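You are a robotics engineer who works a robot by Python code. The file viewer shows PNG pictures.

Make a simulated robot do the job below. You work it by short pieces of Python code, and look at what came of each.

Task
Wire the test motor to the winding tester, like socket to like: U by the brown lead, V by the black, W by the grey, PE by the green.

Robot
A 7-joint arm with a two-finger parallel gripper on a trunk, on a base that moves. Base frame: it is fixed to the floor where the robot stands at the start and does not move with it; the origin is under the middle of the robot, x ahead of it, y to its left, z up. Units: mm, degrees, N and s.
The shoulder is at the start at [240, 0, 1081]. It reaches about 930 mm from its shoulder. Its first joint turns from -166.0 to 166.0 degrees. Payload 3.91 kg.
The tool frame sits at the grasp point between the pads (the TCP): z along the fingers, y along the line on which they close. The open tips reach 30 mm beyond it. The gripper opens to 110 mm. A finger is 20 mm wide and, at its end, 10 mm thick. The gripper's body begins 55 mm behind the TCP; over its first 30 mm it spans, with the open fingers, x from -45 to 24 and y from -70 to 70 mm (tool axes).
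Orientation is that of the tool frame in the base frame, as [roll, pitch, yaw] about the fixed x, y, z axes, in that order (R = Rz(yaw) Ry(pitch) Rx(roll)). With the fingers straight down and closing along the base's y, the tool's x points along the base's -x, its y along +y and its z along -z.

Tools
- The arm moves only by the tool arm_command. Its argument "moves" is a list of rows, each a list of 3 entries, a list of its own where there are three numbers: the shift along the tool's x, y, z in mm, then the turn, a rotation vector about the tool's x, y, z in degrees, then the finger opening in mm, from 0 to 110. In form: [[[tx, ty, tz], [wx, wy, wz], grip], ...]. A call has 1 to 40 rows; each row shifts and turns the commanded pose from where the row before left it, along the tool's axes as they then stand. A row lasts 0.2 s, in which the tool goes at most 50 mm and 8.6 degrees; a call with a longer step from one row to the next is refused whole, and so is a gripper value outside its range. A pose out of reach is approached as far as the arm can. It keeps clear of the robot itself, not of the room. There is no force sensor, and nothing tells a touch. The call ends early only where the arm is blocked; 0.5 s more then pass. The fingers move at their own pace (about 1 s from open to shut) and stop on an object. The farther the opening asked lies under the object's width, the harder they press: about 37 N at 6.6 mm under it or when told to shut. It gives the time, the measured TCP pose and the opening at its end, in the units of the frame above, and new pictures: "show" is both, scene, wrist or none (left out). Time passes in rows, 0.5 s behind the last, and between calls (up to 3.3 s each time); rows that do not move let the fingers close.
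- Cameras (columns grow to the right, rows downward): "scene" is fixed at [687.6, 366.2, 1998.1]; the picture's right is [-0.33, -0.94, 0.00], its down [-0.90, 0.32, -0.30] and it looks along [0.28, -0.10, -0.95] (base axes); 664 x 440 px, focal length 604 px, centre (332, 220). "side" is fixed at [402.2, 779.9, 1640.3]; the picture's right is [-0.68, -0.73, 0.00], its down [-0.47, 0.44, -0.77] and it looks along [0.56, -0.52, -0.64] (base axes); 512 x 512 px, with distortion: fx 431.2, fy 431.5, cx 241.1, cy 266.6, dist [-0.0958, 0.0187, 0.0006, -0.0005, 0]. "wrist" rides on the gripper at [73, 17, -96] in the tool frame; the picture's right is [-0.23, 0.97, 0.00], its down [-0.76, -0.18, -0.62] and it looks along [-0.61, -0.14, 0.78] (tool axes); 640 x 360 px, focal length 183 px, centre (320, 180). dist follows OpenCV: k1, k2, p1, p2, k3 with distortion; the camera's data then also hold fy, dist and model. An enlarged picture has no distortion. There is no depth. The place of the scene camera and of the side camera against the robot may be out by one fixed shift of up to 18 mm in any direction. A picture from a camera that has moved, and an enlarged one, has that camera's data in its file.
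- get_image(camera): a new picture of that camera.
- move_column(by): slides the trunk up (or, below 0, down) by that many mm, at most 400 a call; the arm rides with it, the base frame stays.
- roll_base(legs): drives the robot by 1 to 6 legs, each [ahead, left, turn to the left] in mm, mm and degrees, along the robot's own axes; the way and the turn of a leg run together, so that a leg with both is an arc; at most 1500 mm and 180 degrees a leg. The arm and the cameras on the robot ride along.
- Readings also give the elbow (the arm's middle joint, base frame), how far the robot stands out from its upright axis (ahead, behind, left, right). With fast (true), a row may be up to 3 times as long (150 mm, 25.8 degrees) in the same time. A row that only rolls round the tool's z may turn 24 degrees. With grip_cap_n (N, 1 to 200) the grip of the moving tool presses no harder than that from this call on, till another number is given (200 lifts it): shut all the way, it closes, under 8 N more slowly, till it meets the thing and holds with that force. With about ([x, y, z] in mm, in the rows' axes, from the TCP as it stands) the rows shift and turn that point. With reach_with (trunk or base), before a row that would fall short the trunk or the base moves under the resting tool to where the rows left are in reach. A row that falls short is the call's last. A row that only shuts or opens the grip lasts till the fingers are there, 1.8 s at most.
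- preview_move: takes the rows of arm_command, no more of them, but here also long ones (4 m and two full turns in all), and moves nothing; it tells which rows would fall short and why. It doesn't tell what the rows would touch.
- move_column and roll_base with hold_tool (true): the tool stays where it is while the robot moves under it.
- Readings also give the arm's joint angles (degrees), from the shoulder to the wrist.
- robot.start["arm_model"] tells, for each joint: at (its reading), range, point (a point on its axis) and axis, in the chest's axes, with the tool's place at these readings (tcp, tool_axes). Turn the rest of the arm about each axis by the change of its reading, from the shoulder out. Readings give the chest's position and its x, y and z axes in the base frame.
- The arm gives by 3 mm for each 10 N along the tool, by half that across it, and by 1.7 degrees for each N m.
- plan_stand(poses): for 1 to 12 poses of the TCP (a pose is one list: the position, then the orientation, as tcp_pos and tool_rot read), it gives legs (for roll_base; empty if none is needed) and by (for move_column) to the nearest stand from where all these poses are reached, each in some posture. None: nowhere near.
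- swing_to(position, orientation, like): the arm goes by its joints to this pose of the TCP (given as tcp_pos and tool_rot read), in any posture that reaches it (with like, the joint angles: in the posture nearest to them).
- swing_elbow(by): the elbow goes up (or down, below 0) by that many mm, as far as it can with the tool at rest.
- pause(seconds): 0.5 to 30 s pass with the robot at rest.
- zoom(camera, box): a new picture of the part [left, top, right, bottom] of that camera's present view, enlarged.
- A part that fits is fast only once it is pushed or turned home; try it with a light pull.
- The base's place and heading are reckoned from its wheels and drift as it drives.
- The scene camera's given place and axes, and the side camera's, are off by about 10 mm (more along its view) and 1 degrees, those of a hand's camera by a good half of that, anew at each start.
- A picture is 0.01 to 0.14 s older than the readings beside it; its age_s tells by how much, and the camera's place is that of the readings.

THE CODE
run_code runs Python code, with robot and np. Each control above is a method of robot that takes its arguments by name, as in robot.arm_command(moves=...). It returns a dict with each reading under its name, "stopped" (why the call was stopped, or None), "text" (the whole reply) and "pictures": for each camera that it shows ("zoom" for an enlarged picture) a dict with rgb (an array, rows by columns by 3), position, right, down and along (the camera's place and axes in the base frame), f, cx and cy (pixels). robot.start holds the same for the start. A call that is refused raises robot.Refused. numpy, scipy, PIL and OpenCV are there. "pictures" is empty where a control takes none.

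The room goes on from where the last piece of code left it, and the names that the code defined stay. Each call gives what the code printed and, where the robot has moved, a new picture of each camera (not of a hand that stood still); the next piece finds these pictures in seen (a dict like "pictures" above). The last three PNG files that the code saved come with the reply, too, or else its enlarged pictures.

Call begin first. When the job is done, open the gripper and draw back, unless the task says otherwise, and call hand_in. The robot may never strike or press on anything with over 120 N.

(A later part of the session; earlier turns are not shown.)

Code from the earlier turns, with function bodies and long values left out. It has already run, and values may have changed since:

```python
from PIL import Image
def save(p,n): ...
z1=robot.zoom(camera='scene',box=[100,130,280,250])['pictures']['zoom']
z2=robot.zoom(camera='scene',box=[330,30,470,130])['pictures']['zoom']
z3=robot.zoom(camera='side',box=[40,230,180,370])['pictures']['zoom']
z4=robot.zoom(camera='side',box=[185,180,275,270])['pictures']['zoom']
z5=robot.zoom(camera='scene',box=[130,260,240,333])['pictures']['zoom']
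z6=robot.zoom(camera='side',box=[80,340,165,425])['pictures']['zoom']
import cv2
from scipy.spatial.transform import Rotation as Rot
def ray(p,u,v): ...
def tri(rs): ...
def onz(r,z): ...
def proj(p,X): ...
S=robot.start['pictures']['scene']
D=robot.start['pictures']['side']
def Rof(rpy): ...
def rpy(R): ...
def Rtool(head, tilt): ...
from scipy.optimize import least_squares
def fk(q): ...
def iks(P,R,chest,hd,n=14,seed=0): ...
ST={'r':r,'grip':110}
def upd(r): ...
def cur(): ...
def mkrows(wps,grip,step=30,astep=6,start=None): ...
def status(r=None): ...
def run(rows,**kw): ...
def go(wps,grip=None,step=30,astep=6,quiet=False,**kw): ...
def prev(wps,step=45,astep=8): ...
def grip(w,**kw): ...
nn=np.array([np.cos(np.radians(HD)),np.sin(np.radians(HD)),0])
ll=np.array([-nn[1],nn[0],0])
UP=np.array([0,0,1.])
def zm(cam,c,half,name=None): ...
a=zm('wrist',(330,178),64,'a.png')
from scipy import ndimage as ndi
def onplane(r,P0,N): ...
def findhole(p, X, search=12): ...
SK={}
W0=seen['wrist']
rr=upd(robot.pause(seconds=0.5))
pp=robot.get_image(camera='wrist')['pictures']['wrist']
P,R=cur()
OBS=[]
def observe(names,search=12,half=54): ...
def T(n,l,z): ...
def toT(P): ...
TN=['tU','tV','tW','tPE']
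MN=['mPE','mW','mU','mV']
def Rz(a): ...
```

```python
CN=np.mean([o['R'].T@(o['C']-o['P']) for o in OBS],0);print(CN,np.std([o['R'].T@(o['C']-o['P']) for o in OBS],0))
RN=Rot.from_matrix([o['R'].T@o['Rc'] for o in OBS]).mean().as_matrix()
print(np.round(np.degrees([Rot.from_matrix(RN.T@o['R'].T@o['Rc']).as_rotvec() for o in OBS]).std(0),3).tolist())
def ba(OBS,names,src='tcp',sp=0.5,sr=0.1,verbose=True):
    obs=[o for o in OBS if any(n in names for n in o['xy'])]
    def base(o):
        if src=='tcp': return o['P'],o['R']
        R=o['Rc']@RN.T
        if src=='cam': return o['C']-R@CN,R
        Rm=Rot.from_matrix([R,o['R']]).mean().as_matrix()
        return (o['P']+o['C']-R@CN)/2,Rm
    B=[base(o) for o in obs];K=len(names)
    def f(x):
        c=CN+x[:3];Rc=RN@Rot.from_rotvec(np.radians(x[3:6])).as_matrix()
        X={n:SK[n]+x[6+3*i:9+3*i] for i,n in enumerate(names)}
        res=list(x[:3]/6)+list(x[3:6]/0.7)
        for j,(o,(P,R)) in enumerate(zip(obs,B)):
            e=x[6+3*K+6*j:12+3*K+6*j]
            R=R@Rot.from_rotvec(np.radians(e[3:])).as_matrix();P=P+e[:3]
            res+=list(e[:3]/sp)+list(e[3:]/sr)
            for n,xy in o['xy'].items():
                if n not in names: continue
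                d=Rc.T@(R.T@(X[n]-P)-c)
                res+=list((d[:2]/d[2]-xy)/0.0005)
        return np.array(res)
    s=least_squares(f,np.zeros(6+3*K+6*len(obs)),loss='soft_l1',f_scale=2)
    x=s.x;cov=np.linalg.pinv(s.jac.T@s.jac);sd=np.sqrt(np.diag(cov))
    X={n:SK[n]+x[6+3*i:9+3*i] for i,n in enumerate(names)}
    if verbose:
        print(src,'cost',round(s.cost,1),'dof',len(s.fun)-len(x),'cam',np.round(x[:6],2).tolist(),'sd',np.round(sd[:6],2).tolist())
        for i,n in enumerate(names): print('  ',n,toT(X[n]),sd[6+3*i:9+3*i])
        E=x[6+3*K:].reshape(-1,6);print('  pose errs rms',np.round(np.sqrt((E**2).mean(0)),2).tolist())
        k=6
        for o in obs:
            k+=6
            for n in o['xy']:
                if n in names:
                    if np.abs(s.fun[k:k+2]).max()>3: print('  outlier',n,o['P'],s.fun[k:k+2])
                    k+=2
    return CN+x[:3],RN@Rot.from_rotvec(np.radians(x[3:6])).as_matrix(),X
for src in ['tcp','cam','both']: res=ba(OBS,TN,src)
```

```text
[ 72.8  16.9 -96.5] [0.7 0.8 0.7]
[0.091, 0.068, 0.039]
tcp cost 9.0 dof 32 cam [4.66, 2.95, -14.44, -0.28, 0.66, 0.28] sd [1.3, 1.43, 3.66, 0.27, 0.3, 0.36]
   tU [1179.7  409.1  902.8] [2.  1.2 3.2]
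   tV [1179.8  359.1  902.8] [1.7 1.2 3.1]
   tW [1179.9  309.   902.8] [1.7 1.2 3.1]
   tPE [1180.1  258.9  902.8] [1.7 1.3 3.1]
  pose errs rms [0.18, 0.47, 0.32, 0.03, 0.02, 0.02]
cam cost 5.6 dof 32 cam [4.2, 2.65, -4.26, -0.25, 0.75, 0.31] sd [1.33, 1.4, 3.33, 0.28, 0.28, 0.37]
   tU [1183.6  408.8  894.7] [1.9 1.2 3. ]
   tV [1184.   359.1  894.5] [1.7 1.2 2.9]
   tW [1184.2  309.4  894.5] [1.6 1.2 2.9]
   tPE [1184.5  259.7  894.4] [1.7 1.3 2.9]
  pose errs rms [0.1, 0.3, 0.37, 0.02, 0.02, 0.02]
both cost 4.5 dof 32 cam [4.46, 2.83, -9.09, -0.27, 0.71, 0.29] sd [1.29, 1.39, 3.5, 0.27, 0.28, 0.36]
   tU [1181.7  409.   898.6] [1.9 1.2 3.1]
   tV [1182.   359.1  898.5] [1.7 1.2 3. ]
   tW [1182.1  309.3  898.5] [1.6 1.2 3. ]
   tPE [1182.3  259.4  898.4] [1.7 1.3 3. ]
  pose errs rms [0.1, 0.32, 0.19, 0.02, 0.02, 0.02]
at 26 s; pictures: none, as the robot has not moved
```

```python
SK.update(res[2]);CC,RC=res[0],res[1]
def fixcam(p,P=None,R=None):
    # camera data corrected by the calibration
    p=dict(p)
    Rn=np.c_[p['right'],p['down'],p['along']]@RN.T
    if P is None: P,R=cur()
    Rm=Rot.from_matrix([Rn,R]).mean().as_matrix()
    Pm=(P+np.array(p['position'])-Rn@CN)/2
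    p['position']=Pm+Rm@CC;M=Rm@RC
    p['right'],p['down'],p['along']=M[:,0],M[:,1],M[:,2];p['P']=Pm;p['R']=Rm
    return p
def observe(names,search=10,half=54):
    out={}
    full=robot.get_image(camera='wrist')['pictures']['wrist']
    P,R=cur();ff=fixcam(full)
    for n in names:
        uv=proj(ff,SK[n])
        if not(10<uv[0]<630 and 10<uv[1]<350): continue
        p=fixcam(zm('wrist',uv,half))
        h=findhole(p,SK[n],search)
        if h is None or h['q']>0.15 or not 3.3<h['d']<6.5: continue
        out[n]=(h['uv']-[p['cx'],p['cy']])/p['f']
    return dict(P=P,R=R,C=np.array(full['position']),Rc=np.c_[full['right'],full['down'],full['along']],xy=out,q=np.array(ST['r']['joint angles']))
for n,l,z,h,t,ro in [(1080,335,960,9,40,0),(1080,335,945,9,55,0),(1070,390,935,-20,40,0),(1070,270,935,38,40,0),(1060,335,990,9,30,0),(1070,335,935,9,40,35),(1070,335,935,9,40,-35),(1100,335,925,9,30,0),(1060,335,950,9,15,0),(1060,335,1000,9,50,0)]:
    go([(T(n,l,z),Rtool(h,t)@Rz(ro))],quiet=True);upd(robot.pause(seconds=0.5));status()
    o=observe(TN);OBS.append(o);print(list(o['xy']))
for src in ['tcp','cam','both']: res=ba(OBS,TN,src,sp=0.6)
```

```text
t 27.5 P [1013.9  500.3  960. ] rot [-180.    39.8 -170.9] w 110.0 q [-93.2  80.4  76.7 108.1 -75.9 -66.5 -13.4] elbow [ 534.2  466.4 1023.1] chest z 1076.1 
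['tU', 'tV', 'tW', 'tPE']
t 29.2 P [1014.5  499.5  945.9] rot [ 179.9   55.1 -171.1] w 110.0 q [-99.5  70.3  79.3 114.2 -65.1 -53.2 -12.2] elbow [498.2 446.5 962. ] chest z 1077.2 
['tU', 'tV', 'tW', 'tPE']
t 31.3 P [995.2 552.4 933. ] rot [180.   40.3 159.9] w 110.0 q [ -91.6   77.5   74.9   87.8 -100.4  -71.6   37.4] elbow [ 544.9  465.9 1011. ] chest z 1076.9 
['tV', 'tW', 'tPE']
t 34.2 P [1015.8  433.8  934.3] rot [ 179.4   40.  -142.2] w 110.0 q [-87.   85.2  84.3 121.9 -52.9 -79.4 -64.4] elbow [ 574.6  469.5 1046.4] chest z 1073.7 
['tU', 'tV', 'tW', 'tPE']
t 36.2 P [992.9 497.4 990. ] rot [-179.4   30.5 -171. ] w 110.0 q [-92.1  88.2  75.8 105.2 -85.8 -74.5 -12.8] elbow [ 542.7  472.7 1074.6] chest z 1078.4 
['tU', 'tV', 'tW', 'tPE']
t 38.6 P [1004.4  498.9  934.8] rot [154.1  31.3 146.4] w 110.0 q [-95.9  82.6  82.9 110.  -75.4 -60.6  20.2] elbow [ 519.2  466.7 1034.7] chest z 1078.4 
['tU', 'tV', 'tW', 'tPE']
t 41.8 P [1004.1  497.9  934.5] rot [-154.4   31.5 -128.6] w 110.0 q [-94.4  73.9  76.6 109.8 -70.9 -68.6 -47. ] elbow [531.5 458.9 991.6] chest z 1082.1 
['tU', 'tV', 'tW', 'tPE']
t 44.3 P [1035.4  504.1  925.4] rot [ 179.9   29.9 -171. ] w 110.0 q [-86.2  82.1  80.2  99.9 -77.4 -71.7 -12.7] elbow [ 581.3  471.7 1037.6] chest z 1081.9 
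['tV', 'tW', 'tPE']
t 45.8 P [992.8 496.3 950.5] rot [-179.8   15.6 -170.8] w 110.0 q [-85.2  87.5  79.6  98.2 -85.8 -85.5 -12.5] elbow [ 584.4  472.  1081.6] chest z 1091.0 
['tU', 'tV', 'tW', 'tPE']
t 48.6 P [997.5 496.4 998. ] rot [-180.    49.5 -171. ] w 110.0 q [-98.2  75.6  72.6 114.5 -72.9 -63.1 -13. ] elbow [ 505.1  457.9 1004. ] chest z 1083.3 
['tU', 'tV', 'tW', 'tPE']
tcp cost 20.2 dof 108 cam [3.73, 3.15, -12.64, -0.22, 0.64, 0.16] sd [0.74, 0.93, 1.16, 0.13, 0.16, 0.22]
   tU [1181.5  409.6  900.9] [0.7 0.8 1. ]
   tV [1181.6  359.5  901. ] [0.7 0.7 0.9]
   tW [1181.6  309.4  901.2] [0.7 0.7 0.9]
   tPE [1181.5  259.4  901.3] [0.7 0.7 0.9]
  pose errs rms [0.41, 0.46, 0.51, 0.03, 0.02, 0.02]
cam cost 15.1 dof 108 cam [4.86, 3.47, -12.62, -0.24, 0.63, 0.43] sd [0.73, 0.91, 1.09, 0.13, 0.16, 0.22]
   tU [1181.1  409.7  901.1] [0.8 0.7 0.9]
   tV [1181.2  359.5  900.9] [0.7 0.7 0.9]
   tW [1181.3  309.3  900.8] [0.7 0.7 0.9]
   tPE [1181.4  259.1  900.7] [0.7 0.7 0.9]
  pose errs rms [0.32, 0.34, 0.43, 0.02, 0.02, 0.02]
both cost 11.7 dof 108 cam [4.29, 3.28, -12.59, -0.23, 0.64, 0.3] sd [0.72, 0.91, 1.11, 0.13, 0.16, 0.21]
   tU [1181.3  409.6  901. ] [0.8 0.7 0.9]
   tV [1181.4  359.4  901. ] [0.7 0.7 0.9]
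   tW [1181.4  309.3  901. ] [0.7 0.7 0.9]
   tPE [1181.4  259.2  901. ] [0.7 0.7 0.9]
  pose errs rms [0.32, 0.29, 0.34, 0.02, 0.02, 0.01]
at 49 s; pictures: scene, wrist, side, 162_zoom.png, 163_zoom.png, 164_zoom.png
```

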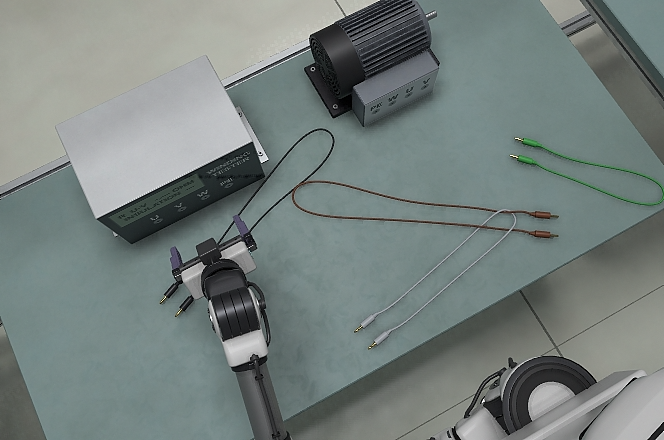

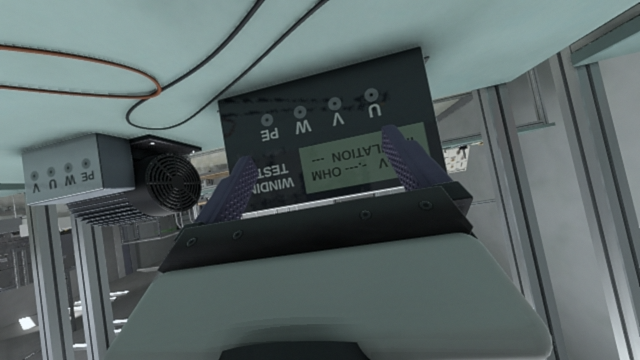

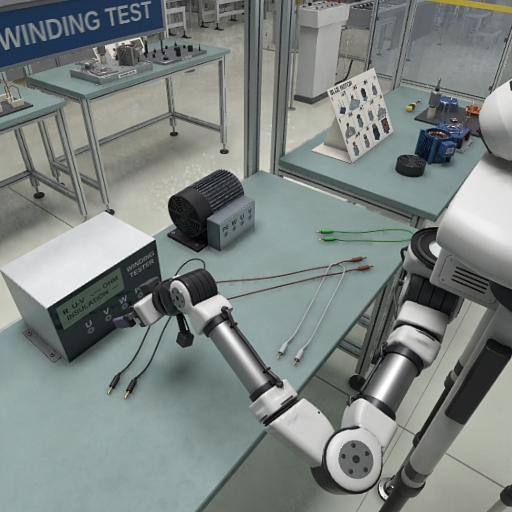

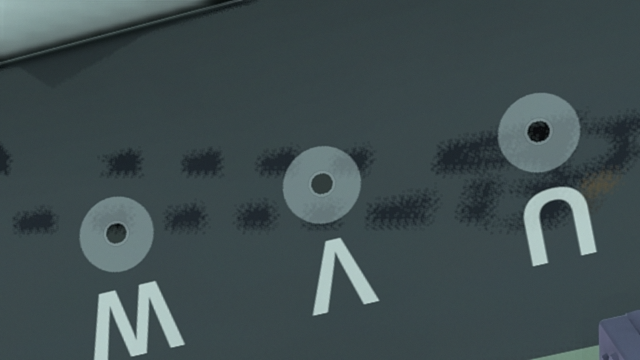

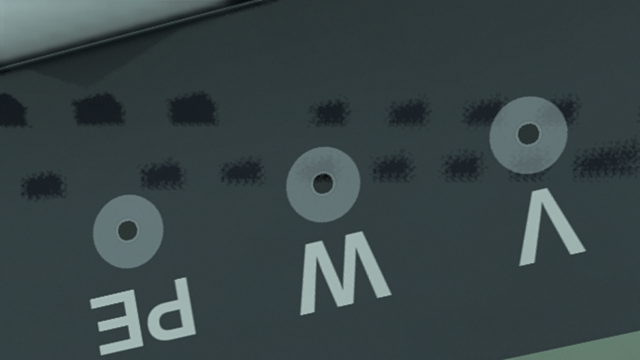

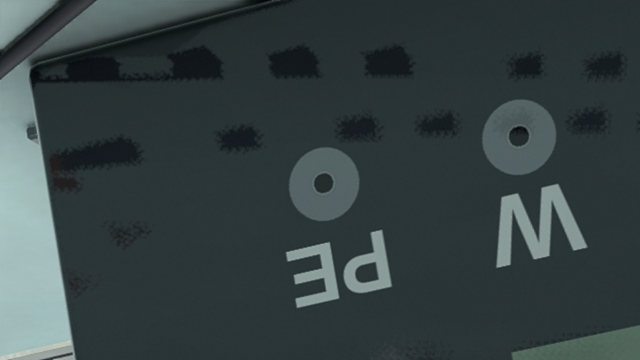

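```python
SK.update(res[2]);CC,RC=res[0],res[1]
go([(T(1050,100,1000),Rtool(9,35)),(T(1070,-130,960),Rtool(9,35))]);upd(robot.pause(seconds=0.5))
a=fixcam(zm('wrist',(320,160),80,'a.png'))
print(a['f'],a['cx'],a['cy'])
```

```text
t 52.7 P [1075.    38.4  961.3] rot [-180.    35.2 -170.9] w 110.0 q [-39.6  91.5  82.  125.  -60.8 -92.1 -83.1] elbow [ 841.8  358.6 1091.5] chest z 1076.6 
733.5 320.0 260.0
at 53 s; pictures: scene, wrist, side, a.png
```

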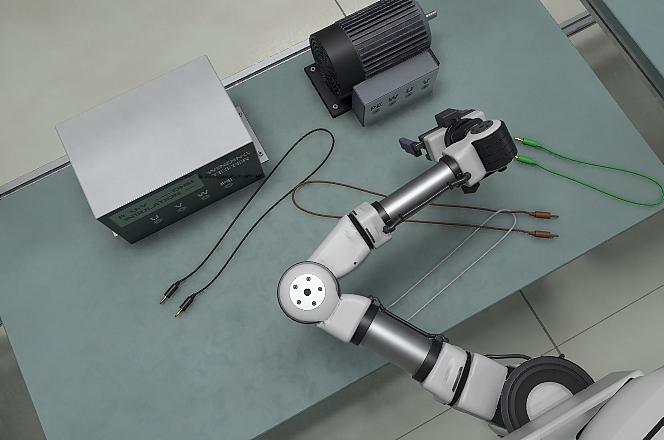

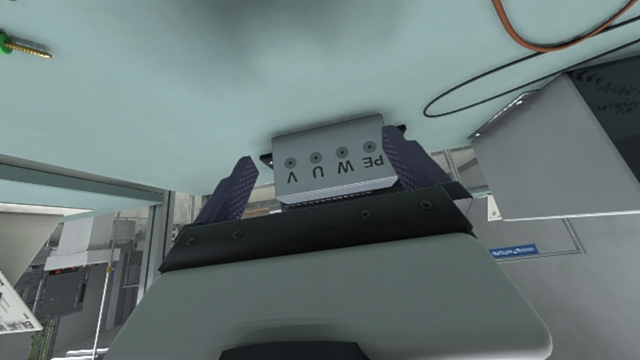

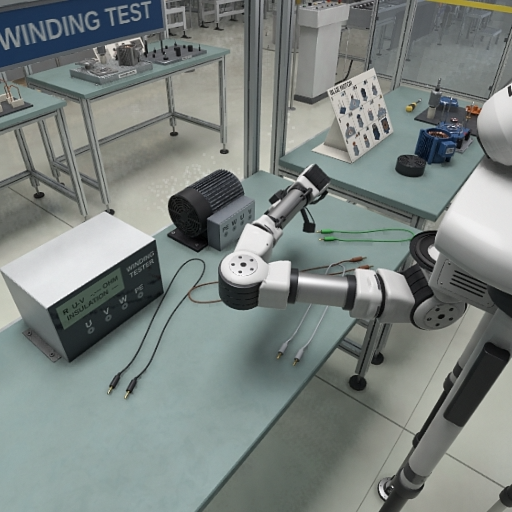

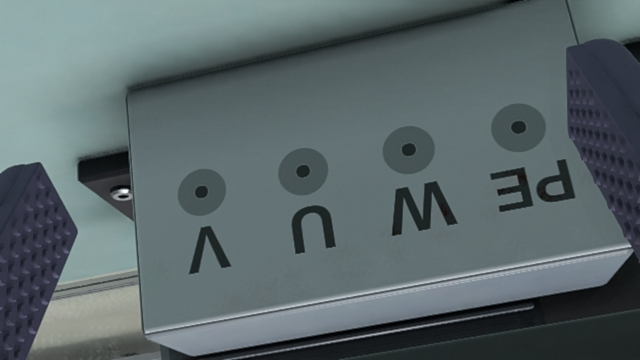

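```python
for n,uv in [('mV',(202,192)),('mU',(303,171)),('mW',(408,149.5)),('mPE',(518.5,127.5))]:
    SK[n]=onplane(ray(a,*uv),nn*1181.4,nn);print(n,toT(SK[n]))
o=observe(MN,6);OBS.append(o);print(list(o['xy']))
for n,l,z,h,t,ro in [(1100,-140,930,9,30,0),(1085,-90,940,-15,35,0),(1085,-180,940,25,35,0),(1080,-140,990,9,40,0),(1090,-140,940,9,45,20),(1115,-140,925,9,30,0)]:
    go([(T(n,l,z),Rtool(h,t)@Rz(ro))],quiet=True);upd(robot.pause(seconds=0.5));status()
    o=observe(MN,6);OBS.append(o);print(list(o['xy']))
res=ba(OBS,TN+MN,'both',sp=0.45,sr=0.06)
```

```text
mV [1181.4 -182.3  900.7]
mU [1181.4 -144.5  900.5]
mW [1181.4 -106.6  900.5]
mPE [1181.4  -68.3  900.7]
['mPE', 'mW', 'mU', 'mV']
t 54.6 P [1108.    33.3  929.2] rot [-179.9   30.  -170.9] w 110.0 q [-36.3  88.7  84.5 116.3 -61.7 -89.7 -78.5] elbow [ 855.4  342.7 1072.7] chest z 1076.6 
['mW', 'mU', 'mV']
t 56.4 P [1086.7   80.2  940.3] rot [179.9  34.8 164.7] w 110.0 q [-52.5  85.7  83.4 124.6 -64.4 -74.4 -49.1] elbow [ 778.2  413.5 1060.3] chest z 1083.8 
['mPE', 'mW', 'mU', 'mV']
t 58.8 P [1099.6   -7.7  941.3] rot [ 179.9   35.  -155.1] w 110.0 q [ -25.6   88.3   86.5  114.4  -55.5 -101.6  -99.7] elbow [ 892.7  288.8 1084. ] chest z 1092.9 
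['mW', 'mU', 'mV']
t 60.3 P [1087.8   30.   988.9] rot [-179.8   40.  -170.7] w 110.0 q [-37.9  90.5  81.5 124.6 -55.2 -93.1 -83.5] elbow [ 847.2  351.2 1100. ] chest z 1092.9 
['mPE', 'mW', 'mU', 'mV']
t 62.0 P [1099.5   33.6  940.1] rot [161.1  41.7 161.9] w 110.0 q [-38.5  91.6  92.  125.7 -45.  -86.1 -69.7] elbow [ 847.3  353.6 1102.2] chest z 1092.9 
['mPE', 'mW', 'mU', 'mV']
t 63.8 P [1123.1   36.1  926.2] rot [-180.    30.  -171.3] w 110.0 q [-35.7  85.1  85.2 113.7 -58.2 -89.1 -75.5] elbow [ 858.2  338.8 1066.2] chest z 1092.9 
['mW', 'mU', 'mV']
both cost 21.7 dof 146 cam [4.3, 3.28, -12.41, -0.26, 0.66, 0.26] sd [0.53, 0.67, 0.81, 0.09, 0.11, 0.16]
   tU [1181.2  409.6  901. ] [0.6 0.5 0.7]
   tV [1181.4  359.5  901. ] [0.5 0.5 0.7]
   tW [1181.4  309.5  901. ] [0.5 0.5 0.7]
   tPE [1181.4  259.4  901.1] [0.6 0.5 0.7]
   mPE [1181.5  -68.3  900.7] [0.9 0.6 0.8]
   mW [1181.6 -106.5  900.7] [0.8 0.5 0.7]
   mU [1181.6 -144.6  900.7] [0.8 0.5 0.7]
   mV [1181.7 -182.7  900.8] [0.9 0.5 0.7]
  pose errs rms [0.28, 0.27, 0.34, 0.01, 0.01, 0.01]
at 64 s; pictures: scene, wrist, side, 214_zoom.png, 215_zoom.png, 216_zoom.png
```

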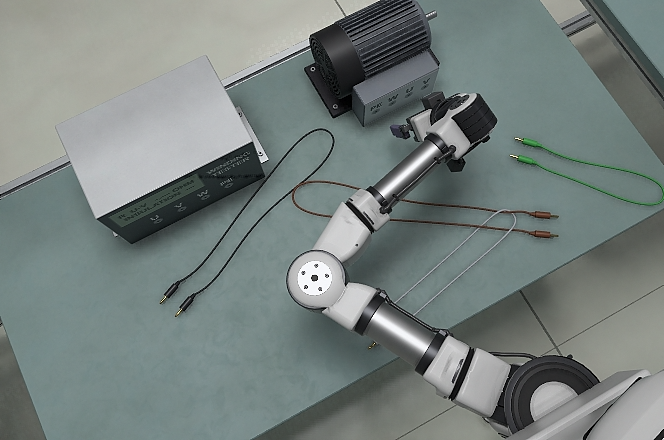

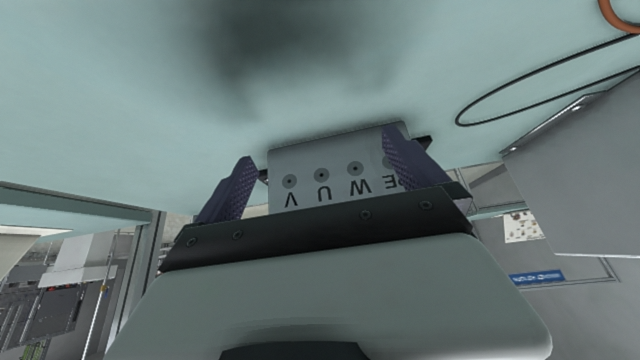

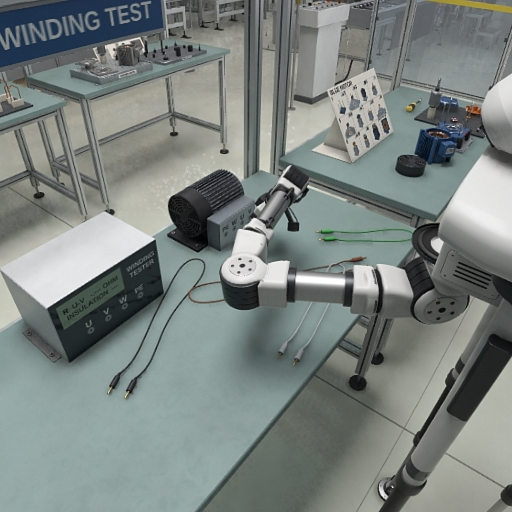

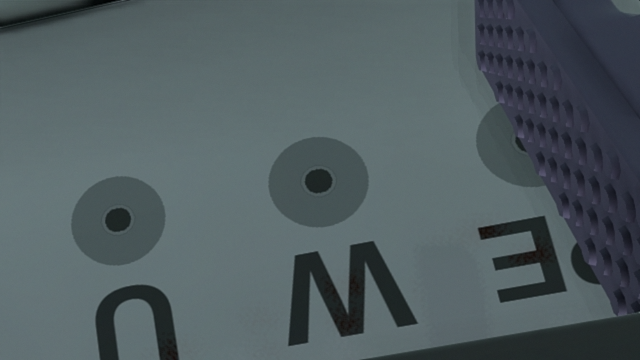

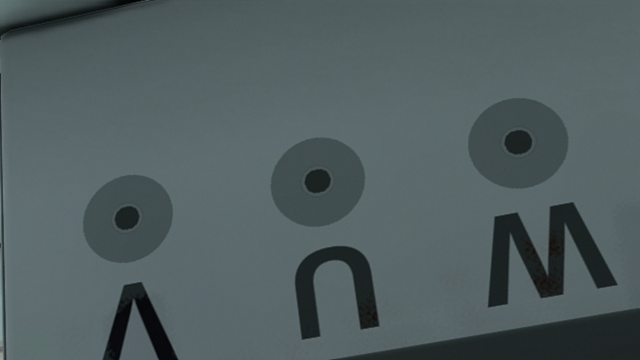

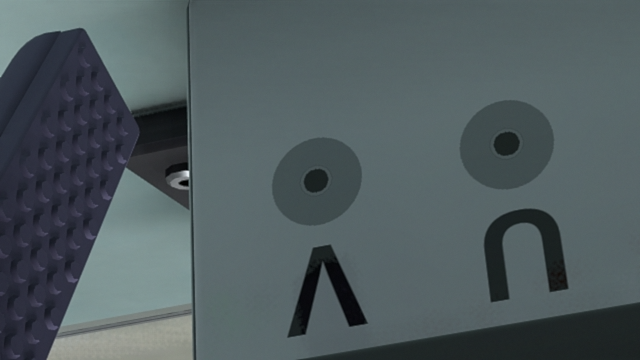

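```python
SK.update(res[2]);CC,RC=res[0],res[1]
for uv in [(129,92),(300,49),(480,5),(146,333),(600,254)]: print(toT(onplane(ray(a,*uv),nn*1181.5,nn)))
go([(T(1050,-120,990),Rtool(9,20))])
def toolcam(p):
    p=dict(p);p['position']=CC;p['right'],p['down'],p['along']=RC[:,0],RC[:,1],RC[:,2];return p
ims=[]
for w in [80,30,14]:
    grip(w);p=toolcam(zm('wrist',(318,165),64 if w<50 else 90))
    im=np.ascontiguousarray(p['rgb']).astype(np.uint8).copy();ww=ST['r']['gripper_width']
    for sgn in (-1,1):
        pts=[proj(p,(x,sgn*ww/2,z)) for x,z in [(10,-20),(10,30),(-10,30),(-10,-20)]]
        cv2.polylines(im,[np.round((np.array(pts)-.5)*16).astype(np.int32)],False,(255,255,0),1,cv2.LINE_AA,4)
    Image.fromarray(im).resize((1280,720),Image.LANCZOS).save(f'f{w}.png')
```

```text
[1181.5 -207.4  853.5]
[1181.5 -139.   851.6]
[1181.5  -71.4  850.2]
[1181.5 -207.6  948.9]
[1181.5  -52.7  949.6]
t 65.2 P [1056.5   45.7  989. ] rot [ 179.7   20.1 -171.2] w 110.0 q [-38.7  88.6  76.  119.7 -75.5 -99.2 -77.1] elbow [ 844.6  358.5 1098.5] chest z 1098.4 
t 66.0 P [1054.1   45.4  989.4] rot [ 179.7   20.2 -171.2] w 80.2 q [-38.7  88.6  75.9 119.7 -75.6 -99.3 -77.1] elbow [ 844.9  355.5 1098.3] chest z 1098.5 
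t 67.2 P [1054.1   45.4  989.5] rot [ 179.7   20.2 -171.2] w 29.4 q [-38.7  88.6  75.9 119.7 -75.6 -99.3 -77.1] elbow [ 844.9  355.5 1098.3] chest z 1098.5 
t 68.0 P [1054.1   45.4  989.5] rot [ 179.7   20.2 -171.2] w 13.7 q [-38.7  88.6  75.9 119.7 -75.6 -99.3 -77.1] elbow [ 844.9  355.5 1098.3] chest z 1098.5
at 68 s; pictures: scene, wrist, side, f80.png, f30.png, f14.png
```

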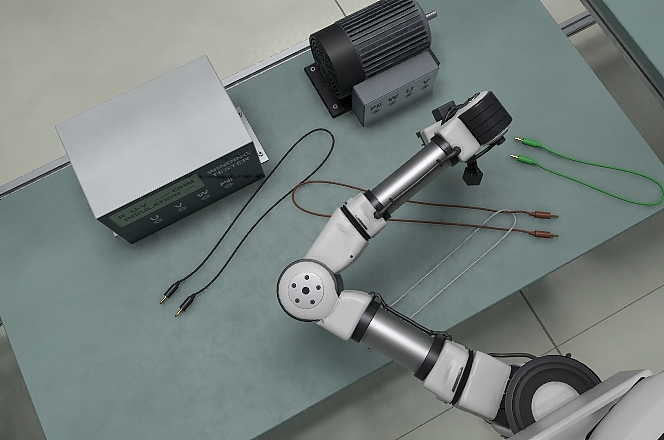

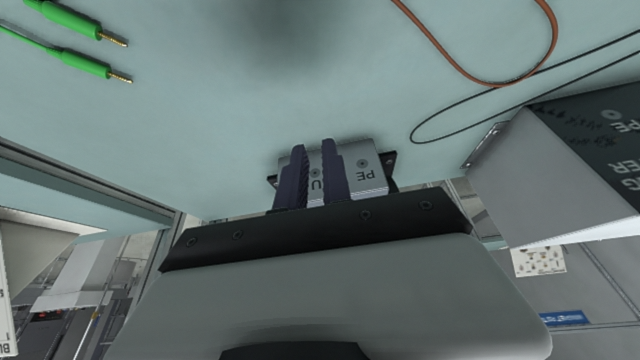

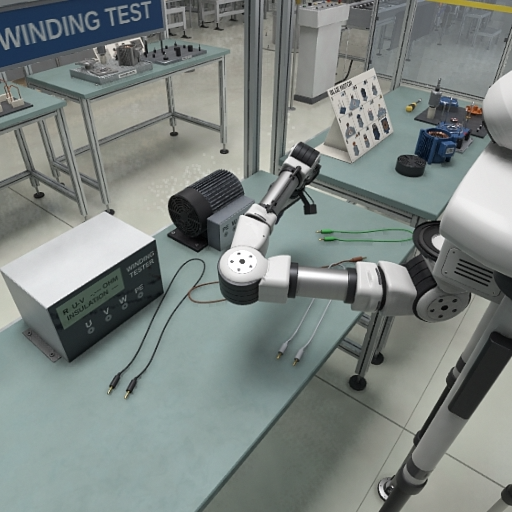

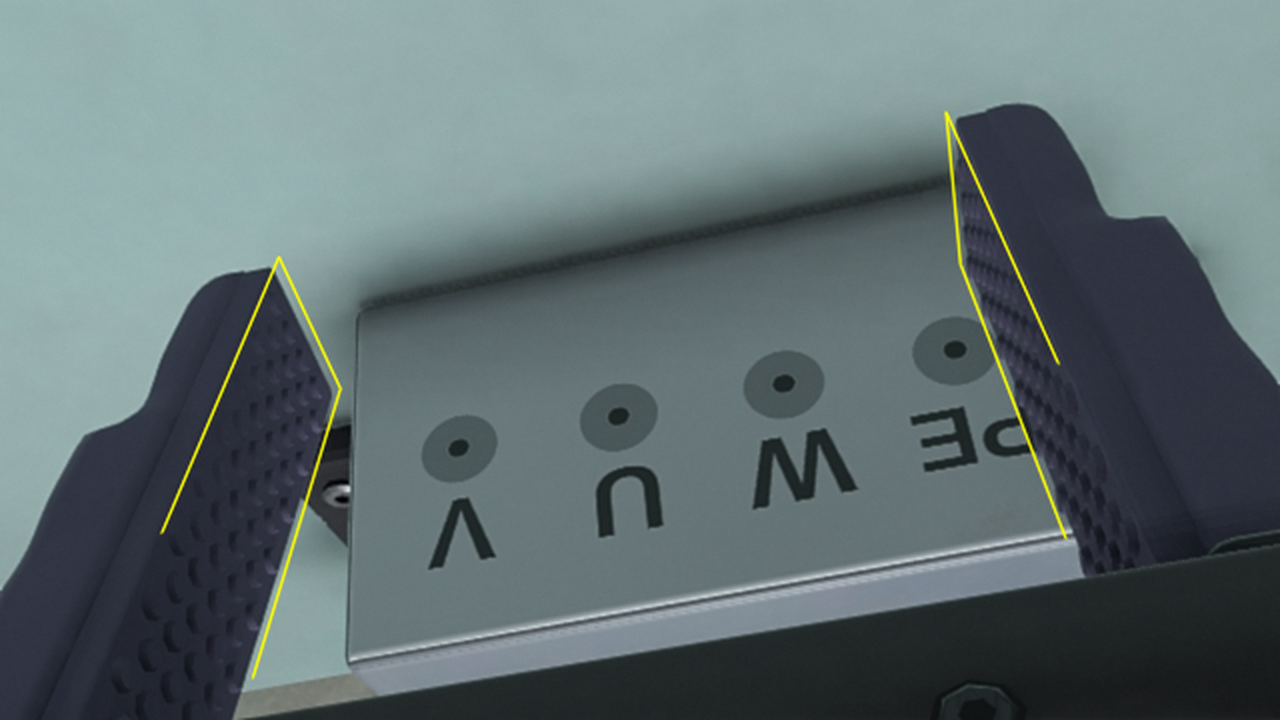

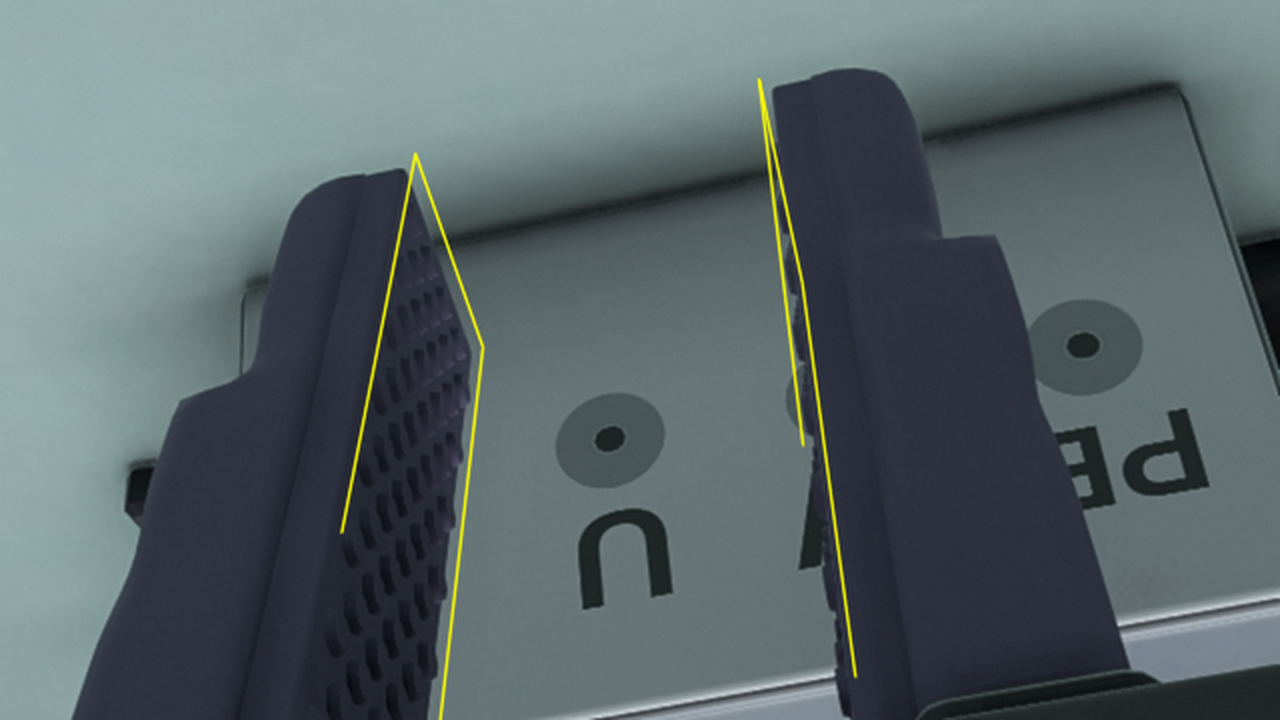

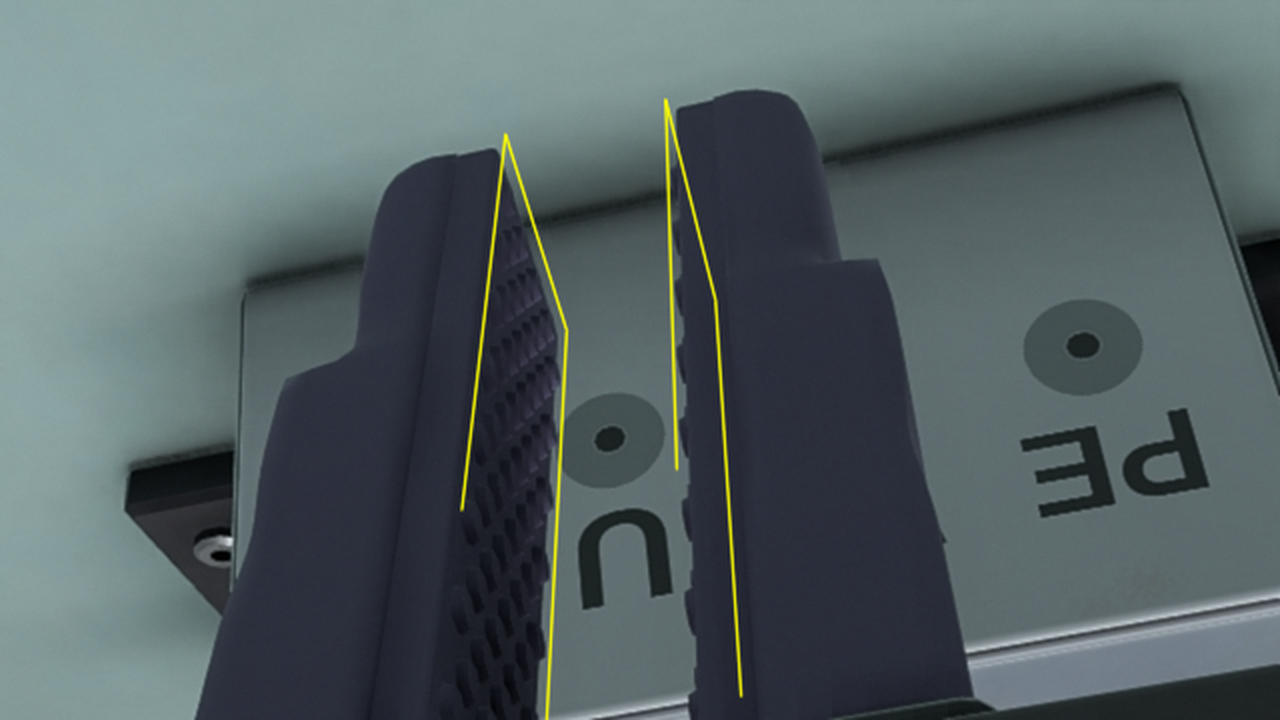

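```python
zg1=zm('scene',(370,335),55);zg2=zm('side',(285,355),43)
corr=[('tU',z1,(215,334),z3,(191,362)),('tV',z1,(302,290),z3,(255,317)),('tW',z1,(389,247),z3,(314,275)),('tPE',z1,(474,204),z3,(371,236)),
('mPE',z2,(226,359),z4,(234,310)),('mW',z2,(298,323),z4,(280,277)),('mU',z2,(370,287),z4,(325,244)),('mV',z2,(441,251),z4,(369,213)),
('F',z1,(560,42),z3,(425,38)),('F',z2,(178,333),z4,(196,252)),('F',z2,(504,171),z4,(398,117)),
('Z',z5,(182,263),z6,(172,321)),('Z',z5,(274,342),z6,(272,347)),
('z',S,(354,332),D,(278,360)),('z',S,(368,349),D,(294,367)),('z',S,(559,237),D,(375,266)),('z',S,(514,139),D,(316,232)),('z',S,(510,156),D,(318,239))]
def adj(p,x):
    p=dict(p);Rr=Rot.from_rotvec(np.radians(x[3:6])).as_matrix()
    p['position']=np.array(p['position'])+x[:3]
    for k in('right','down','along'):p[k]=Rr@np.array(p[k])
    return p
def f(x):
    res=list(x[:3]/25)+list(x[3:6]/1.2)+list(x[6:9]/25)+list(x[9:12]/1.2)
    for n,pa,ua,pb,ub in corr:
        A=adj(pa,x[:6]);B=adj(pb,x[6:12])
        X=SK[n] if n in SK else tri([ray(A,*ua),ray(B,*ub)])[0]
        res+=list(proj(A,X)-ua)+list(proj(B,X)-ub)
        if n=='F':res.append((X@nn-1181.5)/1)
        if n in'Zz':res.append((X[2]-x[12])/(1 if n=='Z' else 2))
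    return np.array(res)
s=least_squares(f,np.r_[np.zeros(12),858],loss='soft_l1');FX=s.x;print(FX,s.cost)
def fx(p,cam): return adj(p,FX[:6] if cam=='scene' else FX[6:12])
for n,pa,ua,pb,ub in corr:
    X,e=tri([ray(fx(pa,'scene'),*ua),ray(fx(pb,'side'),*ub)]);print(n,X,toT(X),e)
A=fx(z5,'scene')
pts={k:onz(ray(A,*uv),FX[12]) for k,uv in dict(tip=(272,345),b=(313,294),e=(370,226),r=(392,205),s1=(324,258),s2=(354,283)).items()}
print(np.linalg.norm(pts['tip']-pts['b']),np.linalg.norm(pts['e']-pts['b']),np.linalg.norm(pts['e']-pts['r']),np.linalg.norm(pts['s1']-pts['s2']))
SS=fx(S,'scene')
for uv in [(250,440),(520,290),(664,205),(540,0),(48,440)]: print(uv,toT(onz(ray(SS,*uv),851)))
print(toT(onz(ray(fx(D,'side'),423,231),851)))
```

```text
[-11.6   0.3   5.    1.2   0.5   0.1  -9.1  -6.8  -0.3   0.1   0.3   0.5 857.5] 11.396414189117706
tU [1102.4  589.3  902. ] [1181.   409.6  902. ] [0. 0.]
tV [1110.1  539.8  902.1] [1180.9  359.5  902.1] [0.2 0.2]
tW [1118.1  490.6  901.7] [1181.1  309.7  901.7] [0.2 0.2]
tPE [1126.2  441.3  900.7] [1181.3  259.7  900.7] [0.1 0.1]
mPE [1178.   116.8  900.1] [1181.7  -68.9  900.1] [0.2 0.2]
mW [1184.    79.5  900. ] [1181.8 -106.7  900. ] [0. 0.]
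mU [1189.6   42.2  900.9] [1181.6 -144.4  900.9] [0.2 0.2]
mV [1195.5    4.6  901. ] [1181.5 -182.4  901. ] [0. 0.]
F [1137.8  369.9 1030.6] [1181.6  187.4 1030.6] [0.6 0.6]
F [1173.9  143.6  950.6] [1181.9  -41.8  950.6] [0.1 0.1]
F [1200.7  -20.8  948.6] [1182.7 -208.4  948.6] [0.2 0.2]
Z [958.7 636.3 857. ] [1046.4  478.5  857. ] [0. 0.]
Z [924.7 615.2 857.6] [1009.6  463.   857.6] [0.1 0.1]
z [784.1 304.5 854.3] [822.1 178.1 854.3] [1.5 1.5]
z [746.6 290.9 853. ] [782.9 170.6 853. ] [0.8 0.8]
z [ 823.  -132.7  860.4] [ 792.1 -259.8  860.4] [0.9 0.9]
z [1043.2 -136.   859.2] [1009.  -297.6  859.2] [0.2 0.2]
z [1012.4 -111.3  861. ] [ 982.6 -268.3  861. ] [1.9 1.9]
19.896427938048785 27.21311981156334 9.381477589183037 12.838500214851344
(250, 440) [744.6 435.9 851. ]
(520, 290) [ 742.  -138.9  851. ]
(664, 205) [ 748.8 -482.8  851. ]
(540, 0) [1264.3 -536.   851. ]
(48, 440) [918.2 758.4 851. ]
[ 748.2 -533.8  851. ]
at 68 s; pictures: 226_zoom.png, 227_zoom.png
```

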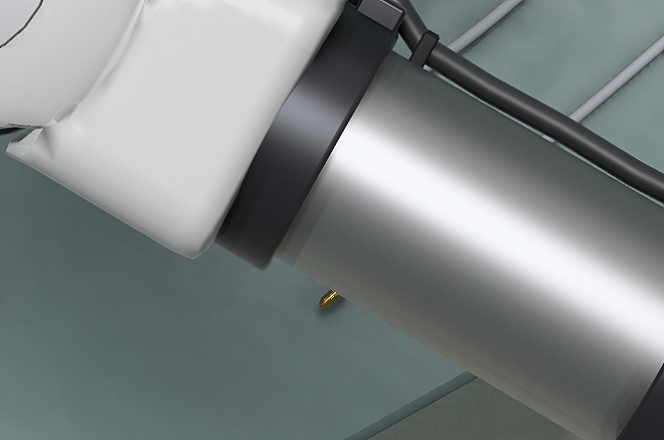

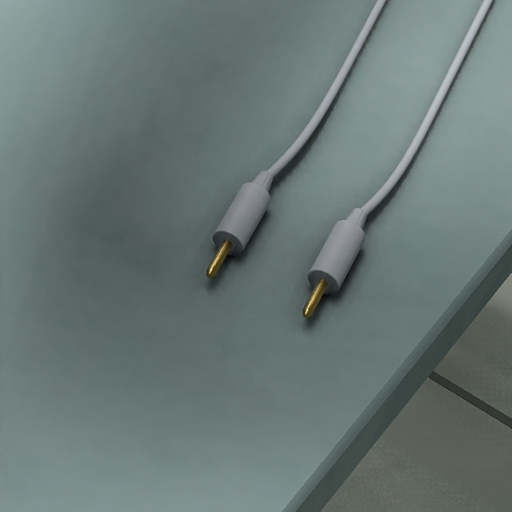

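```python
ZT=851.0;ZA=857.5
def hdg(v): return np.degrees(np.arctan2(v[1],v[0]))
def fwd(h): return np.array([np.cos(np.radians(h)),np.sin(np.radians(h)),0])
k=110/664
for nm,tip,back in [('p1',(597,221),(456,208)),('p2',(595,338),(452,324))]:
    t_=onz(ray(SS,460+tip[0]*k,180+tip[1]*k),ZA);b_=onz(ray(SS,460+back[0]*k,180+back[1]*k),ZA)
    print(nm,t_,b_,hdg(t_-b_),np.linalg.norm(t_-b_))
    if nm=='p1': G=b_+fwd(hdg(t_-b_))*10;H=hdg(t_-b_)
GT=np.array([2.,0,26.])  # grip point in the tool frame
def at(X,R,g=GT): return (np.array(X)-R@g,R)
wp=[(T(950,-180,1010),Rtool(-50,22)),at(G+UP*70,Rtool(H,25))]
prev(wp)
```

```text
p1 [ 861.9 -151.2  857.5] [ 881.3 -110.   857.5] -115.24366987101796 45.52599151823303
p2 [ 826.2 -133.5  857.5] [845.9 -92.2 857.5] -115.49980636946466 45.7406770983007
every row is in reach
at 68 s; pictures: scene, wrist, side
```

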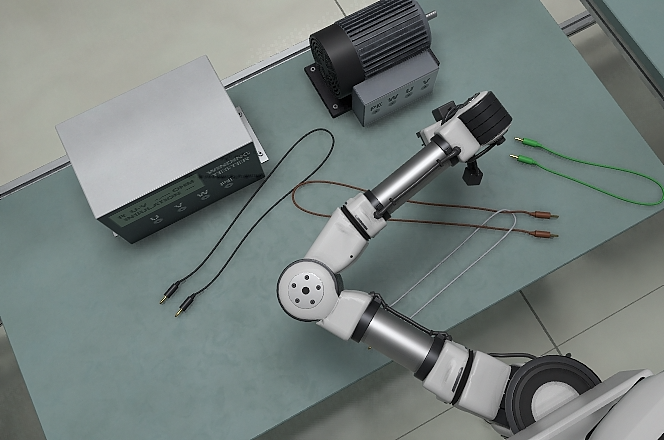

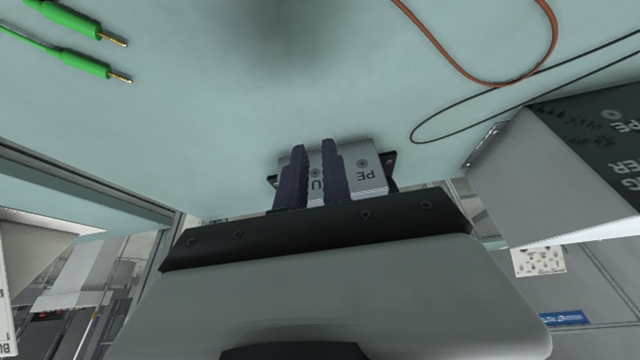

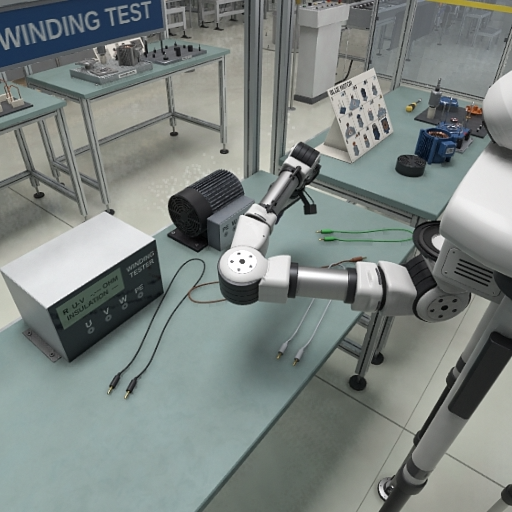

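```python
go(wp,grip=32);upd(robot.pause(seconds=0.5))
def wz(X,half=54,name=None):
    full=fixcam(robot.get_image(camera='wrist')['pictures']['wrist'])
    return fixcam(zm('wrist',proj(full,X),half,name))
v1=wz(G+fwd(H)*5,54,'a.png')
print(proj(v1,G),proj(v1,G+fwd(H)*35))
```

```text
t 72.7 P [ 882.2 -111.3  952.2] rot [-179.9   25.4   64.9] w 31.6 q [-28.8  74.5  73.6 128.9 -99.  -89.4  24.8] elbow [875.4 301.8 997.6] chest z 1088.3 
[312.7 156. ] [358.9 302.9]
at 73 s; pictures: scene, wrist, side, a.png
```

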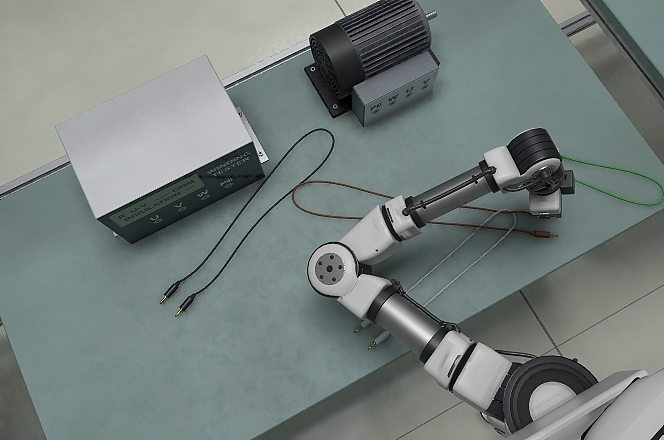

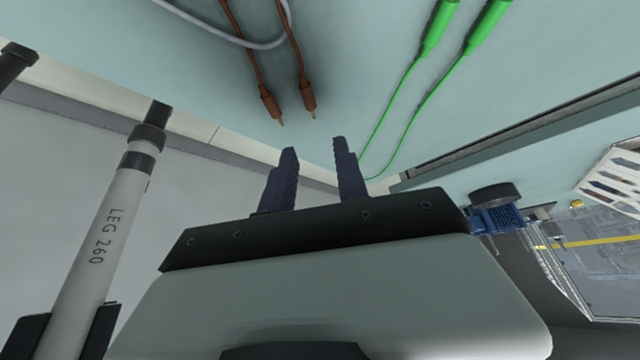

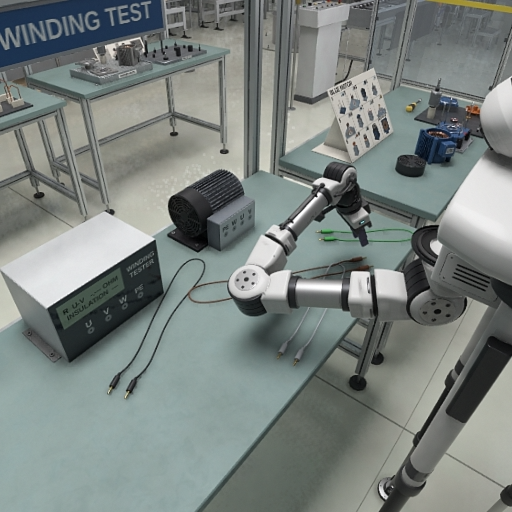

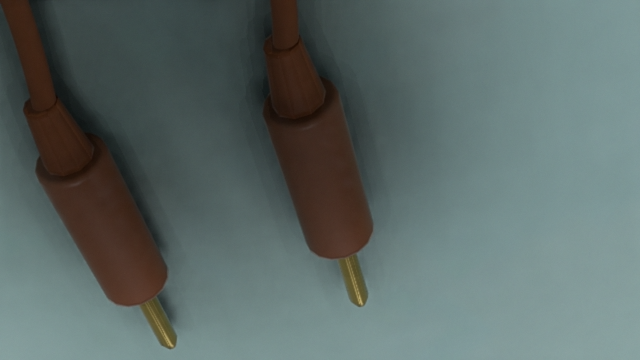

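```python
r=upd(robot.swing_elbow(by=90));status()
V=[v1]
side_=np.cross(UP,fwd(H))
for off,h,t in [(UP*60+side_*45+fwd(H)*40,H-25,15),(UP*60-side_*30+fwd(H)*40,H+35,15),(UP*50+fwd(H)*70,H,10),(UP*25,H,25)]:
    go([at(G+off,Rtool(h,t))],grip=80 if off[2]>30 else 32,quiet=True);upd(robot.pause(seconds=0.5));status()
    V.append(wz(G+fwd(H)*5,54))
Image.fromarray(np.vstack([np.hstack([V[1]['rgb'],V[2]['rgb']]),np.hstack([V[3]['rgb'],V[4]['rgb']])]).astype(np.uint8)).save('a.png')
```

```text
t 74.4 P [ 882.2 -111.5  952.5] rot [-180.    25.2   64.8] w 31.6 q [ -32.1   87.6   82.9  129.2 -104.4  -74.6   28.2] elbow [ 869.1  323.6 1091.5] chest z 1101.3 
t 76.4 P [ 903.8 -172.2  942.5] rot [-179.8   14.9   39.9] w 79.1 q [ -14.    90.7   84.7  115.1 -104.1  -84.7   48.2] elbow [ 921.4  221.8 1109.6] chest z 1101.4 
t 79.3 P [ 833.3 -137.2  943. ] rot [180.   15.3  99.8] w 79.1 q [-22.5  97.9  84.  139.1 -92.5 -74.6 -28.4] elbow [ 899.7  268.4 1146.9] chest z 1095.0 
t 81.4 P [ 848.5 -178.8  933.5] rot [-179.8    9.9   64.8] w 79.1 q [-11.9  94.9  85.8 126.3 -98.4 -80.7  10. ] elbow [ 924.6  206.8 1127.7] chest z 1095.0 
t 83.1 P [ 880.  -111.3  907.1] rot [179.8  24.9  64.6] w 32.4 q [-32.3  82.9  87.  129.9 -97.9 -74.7  28.2] elbow [ 870.9  322.9 1051.7] chest z 1095.0
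at 83 s; pictures: scene, wrist, side, a.png
```

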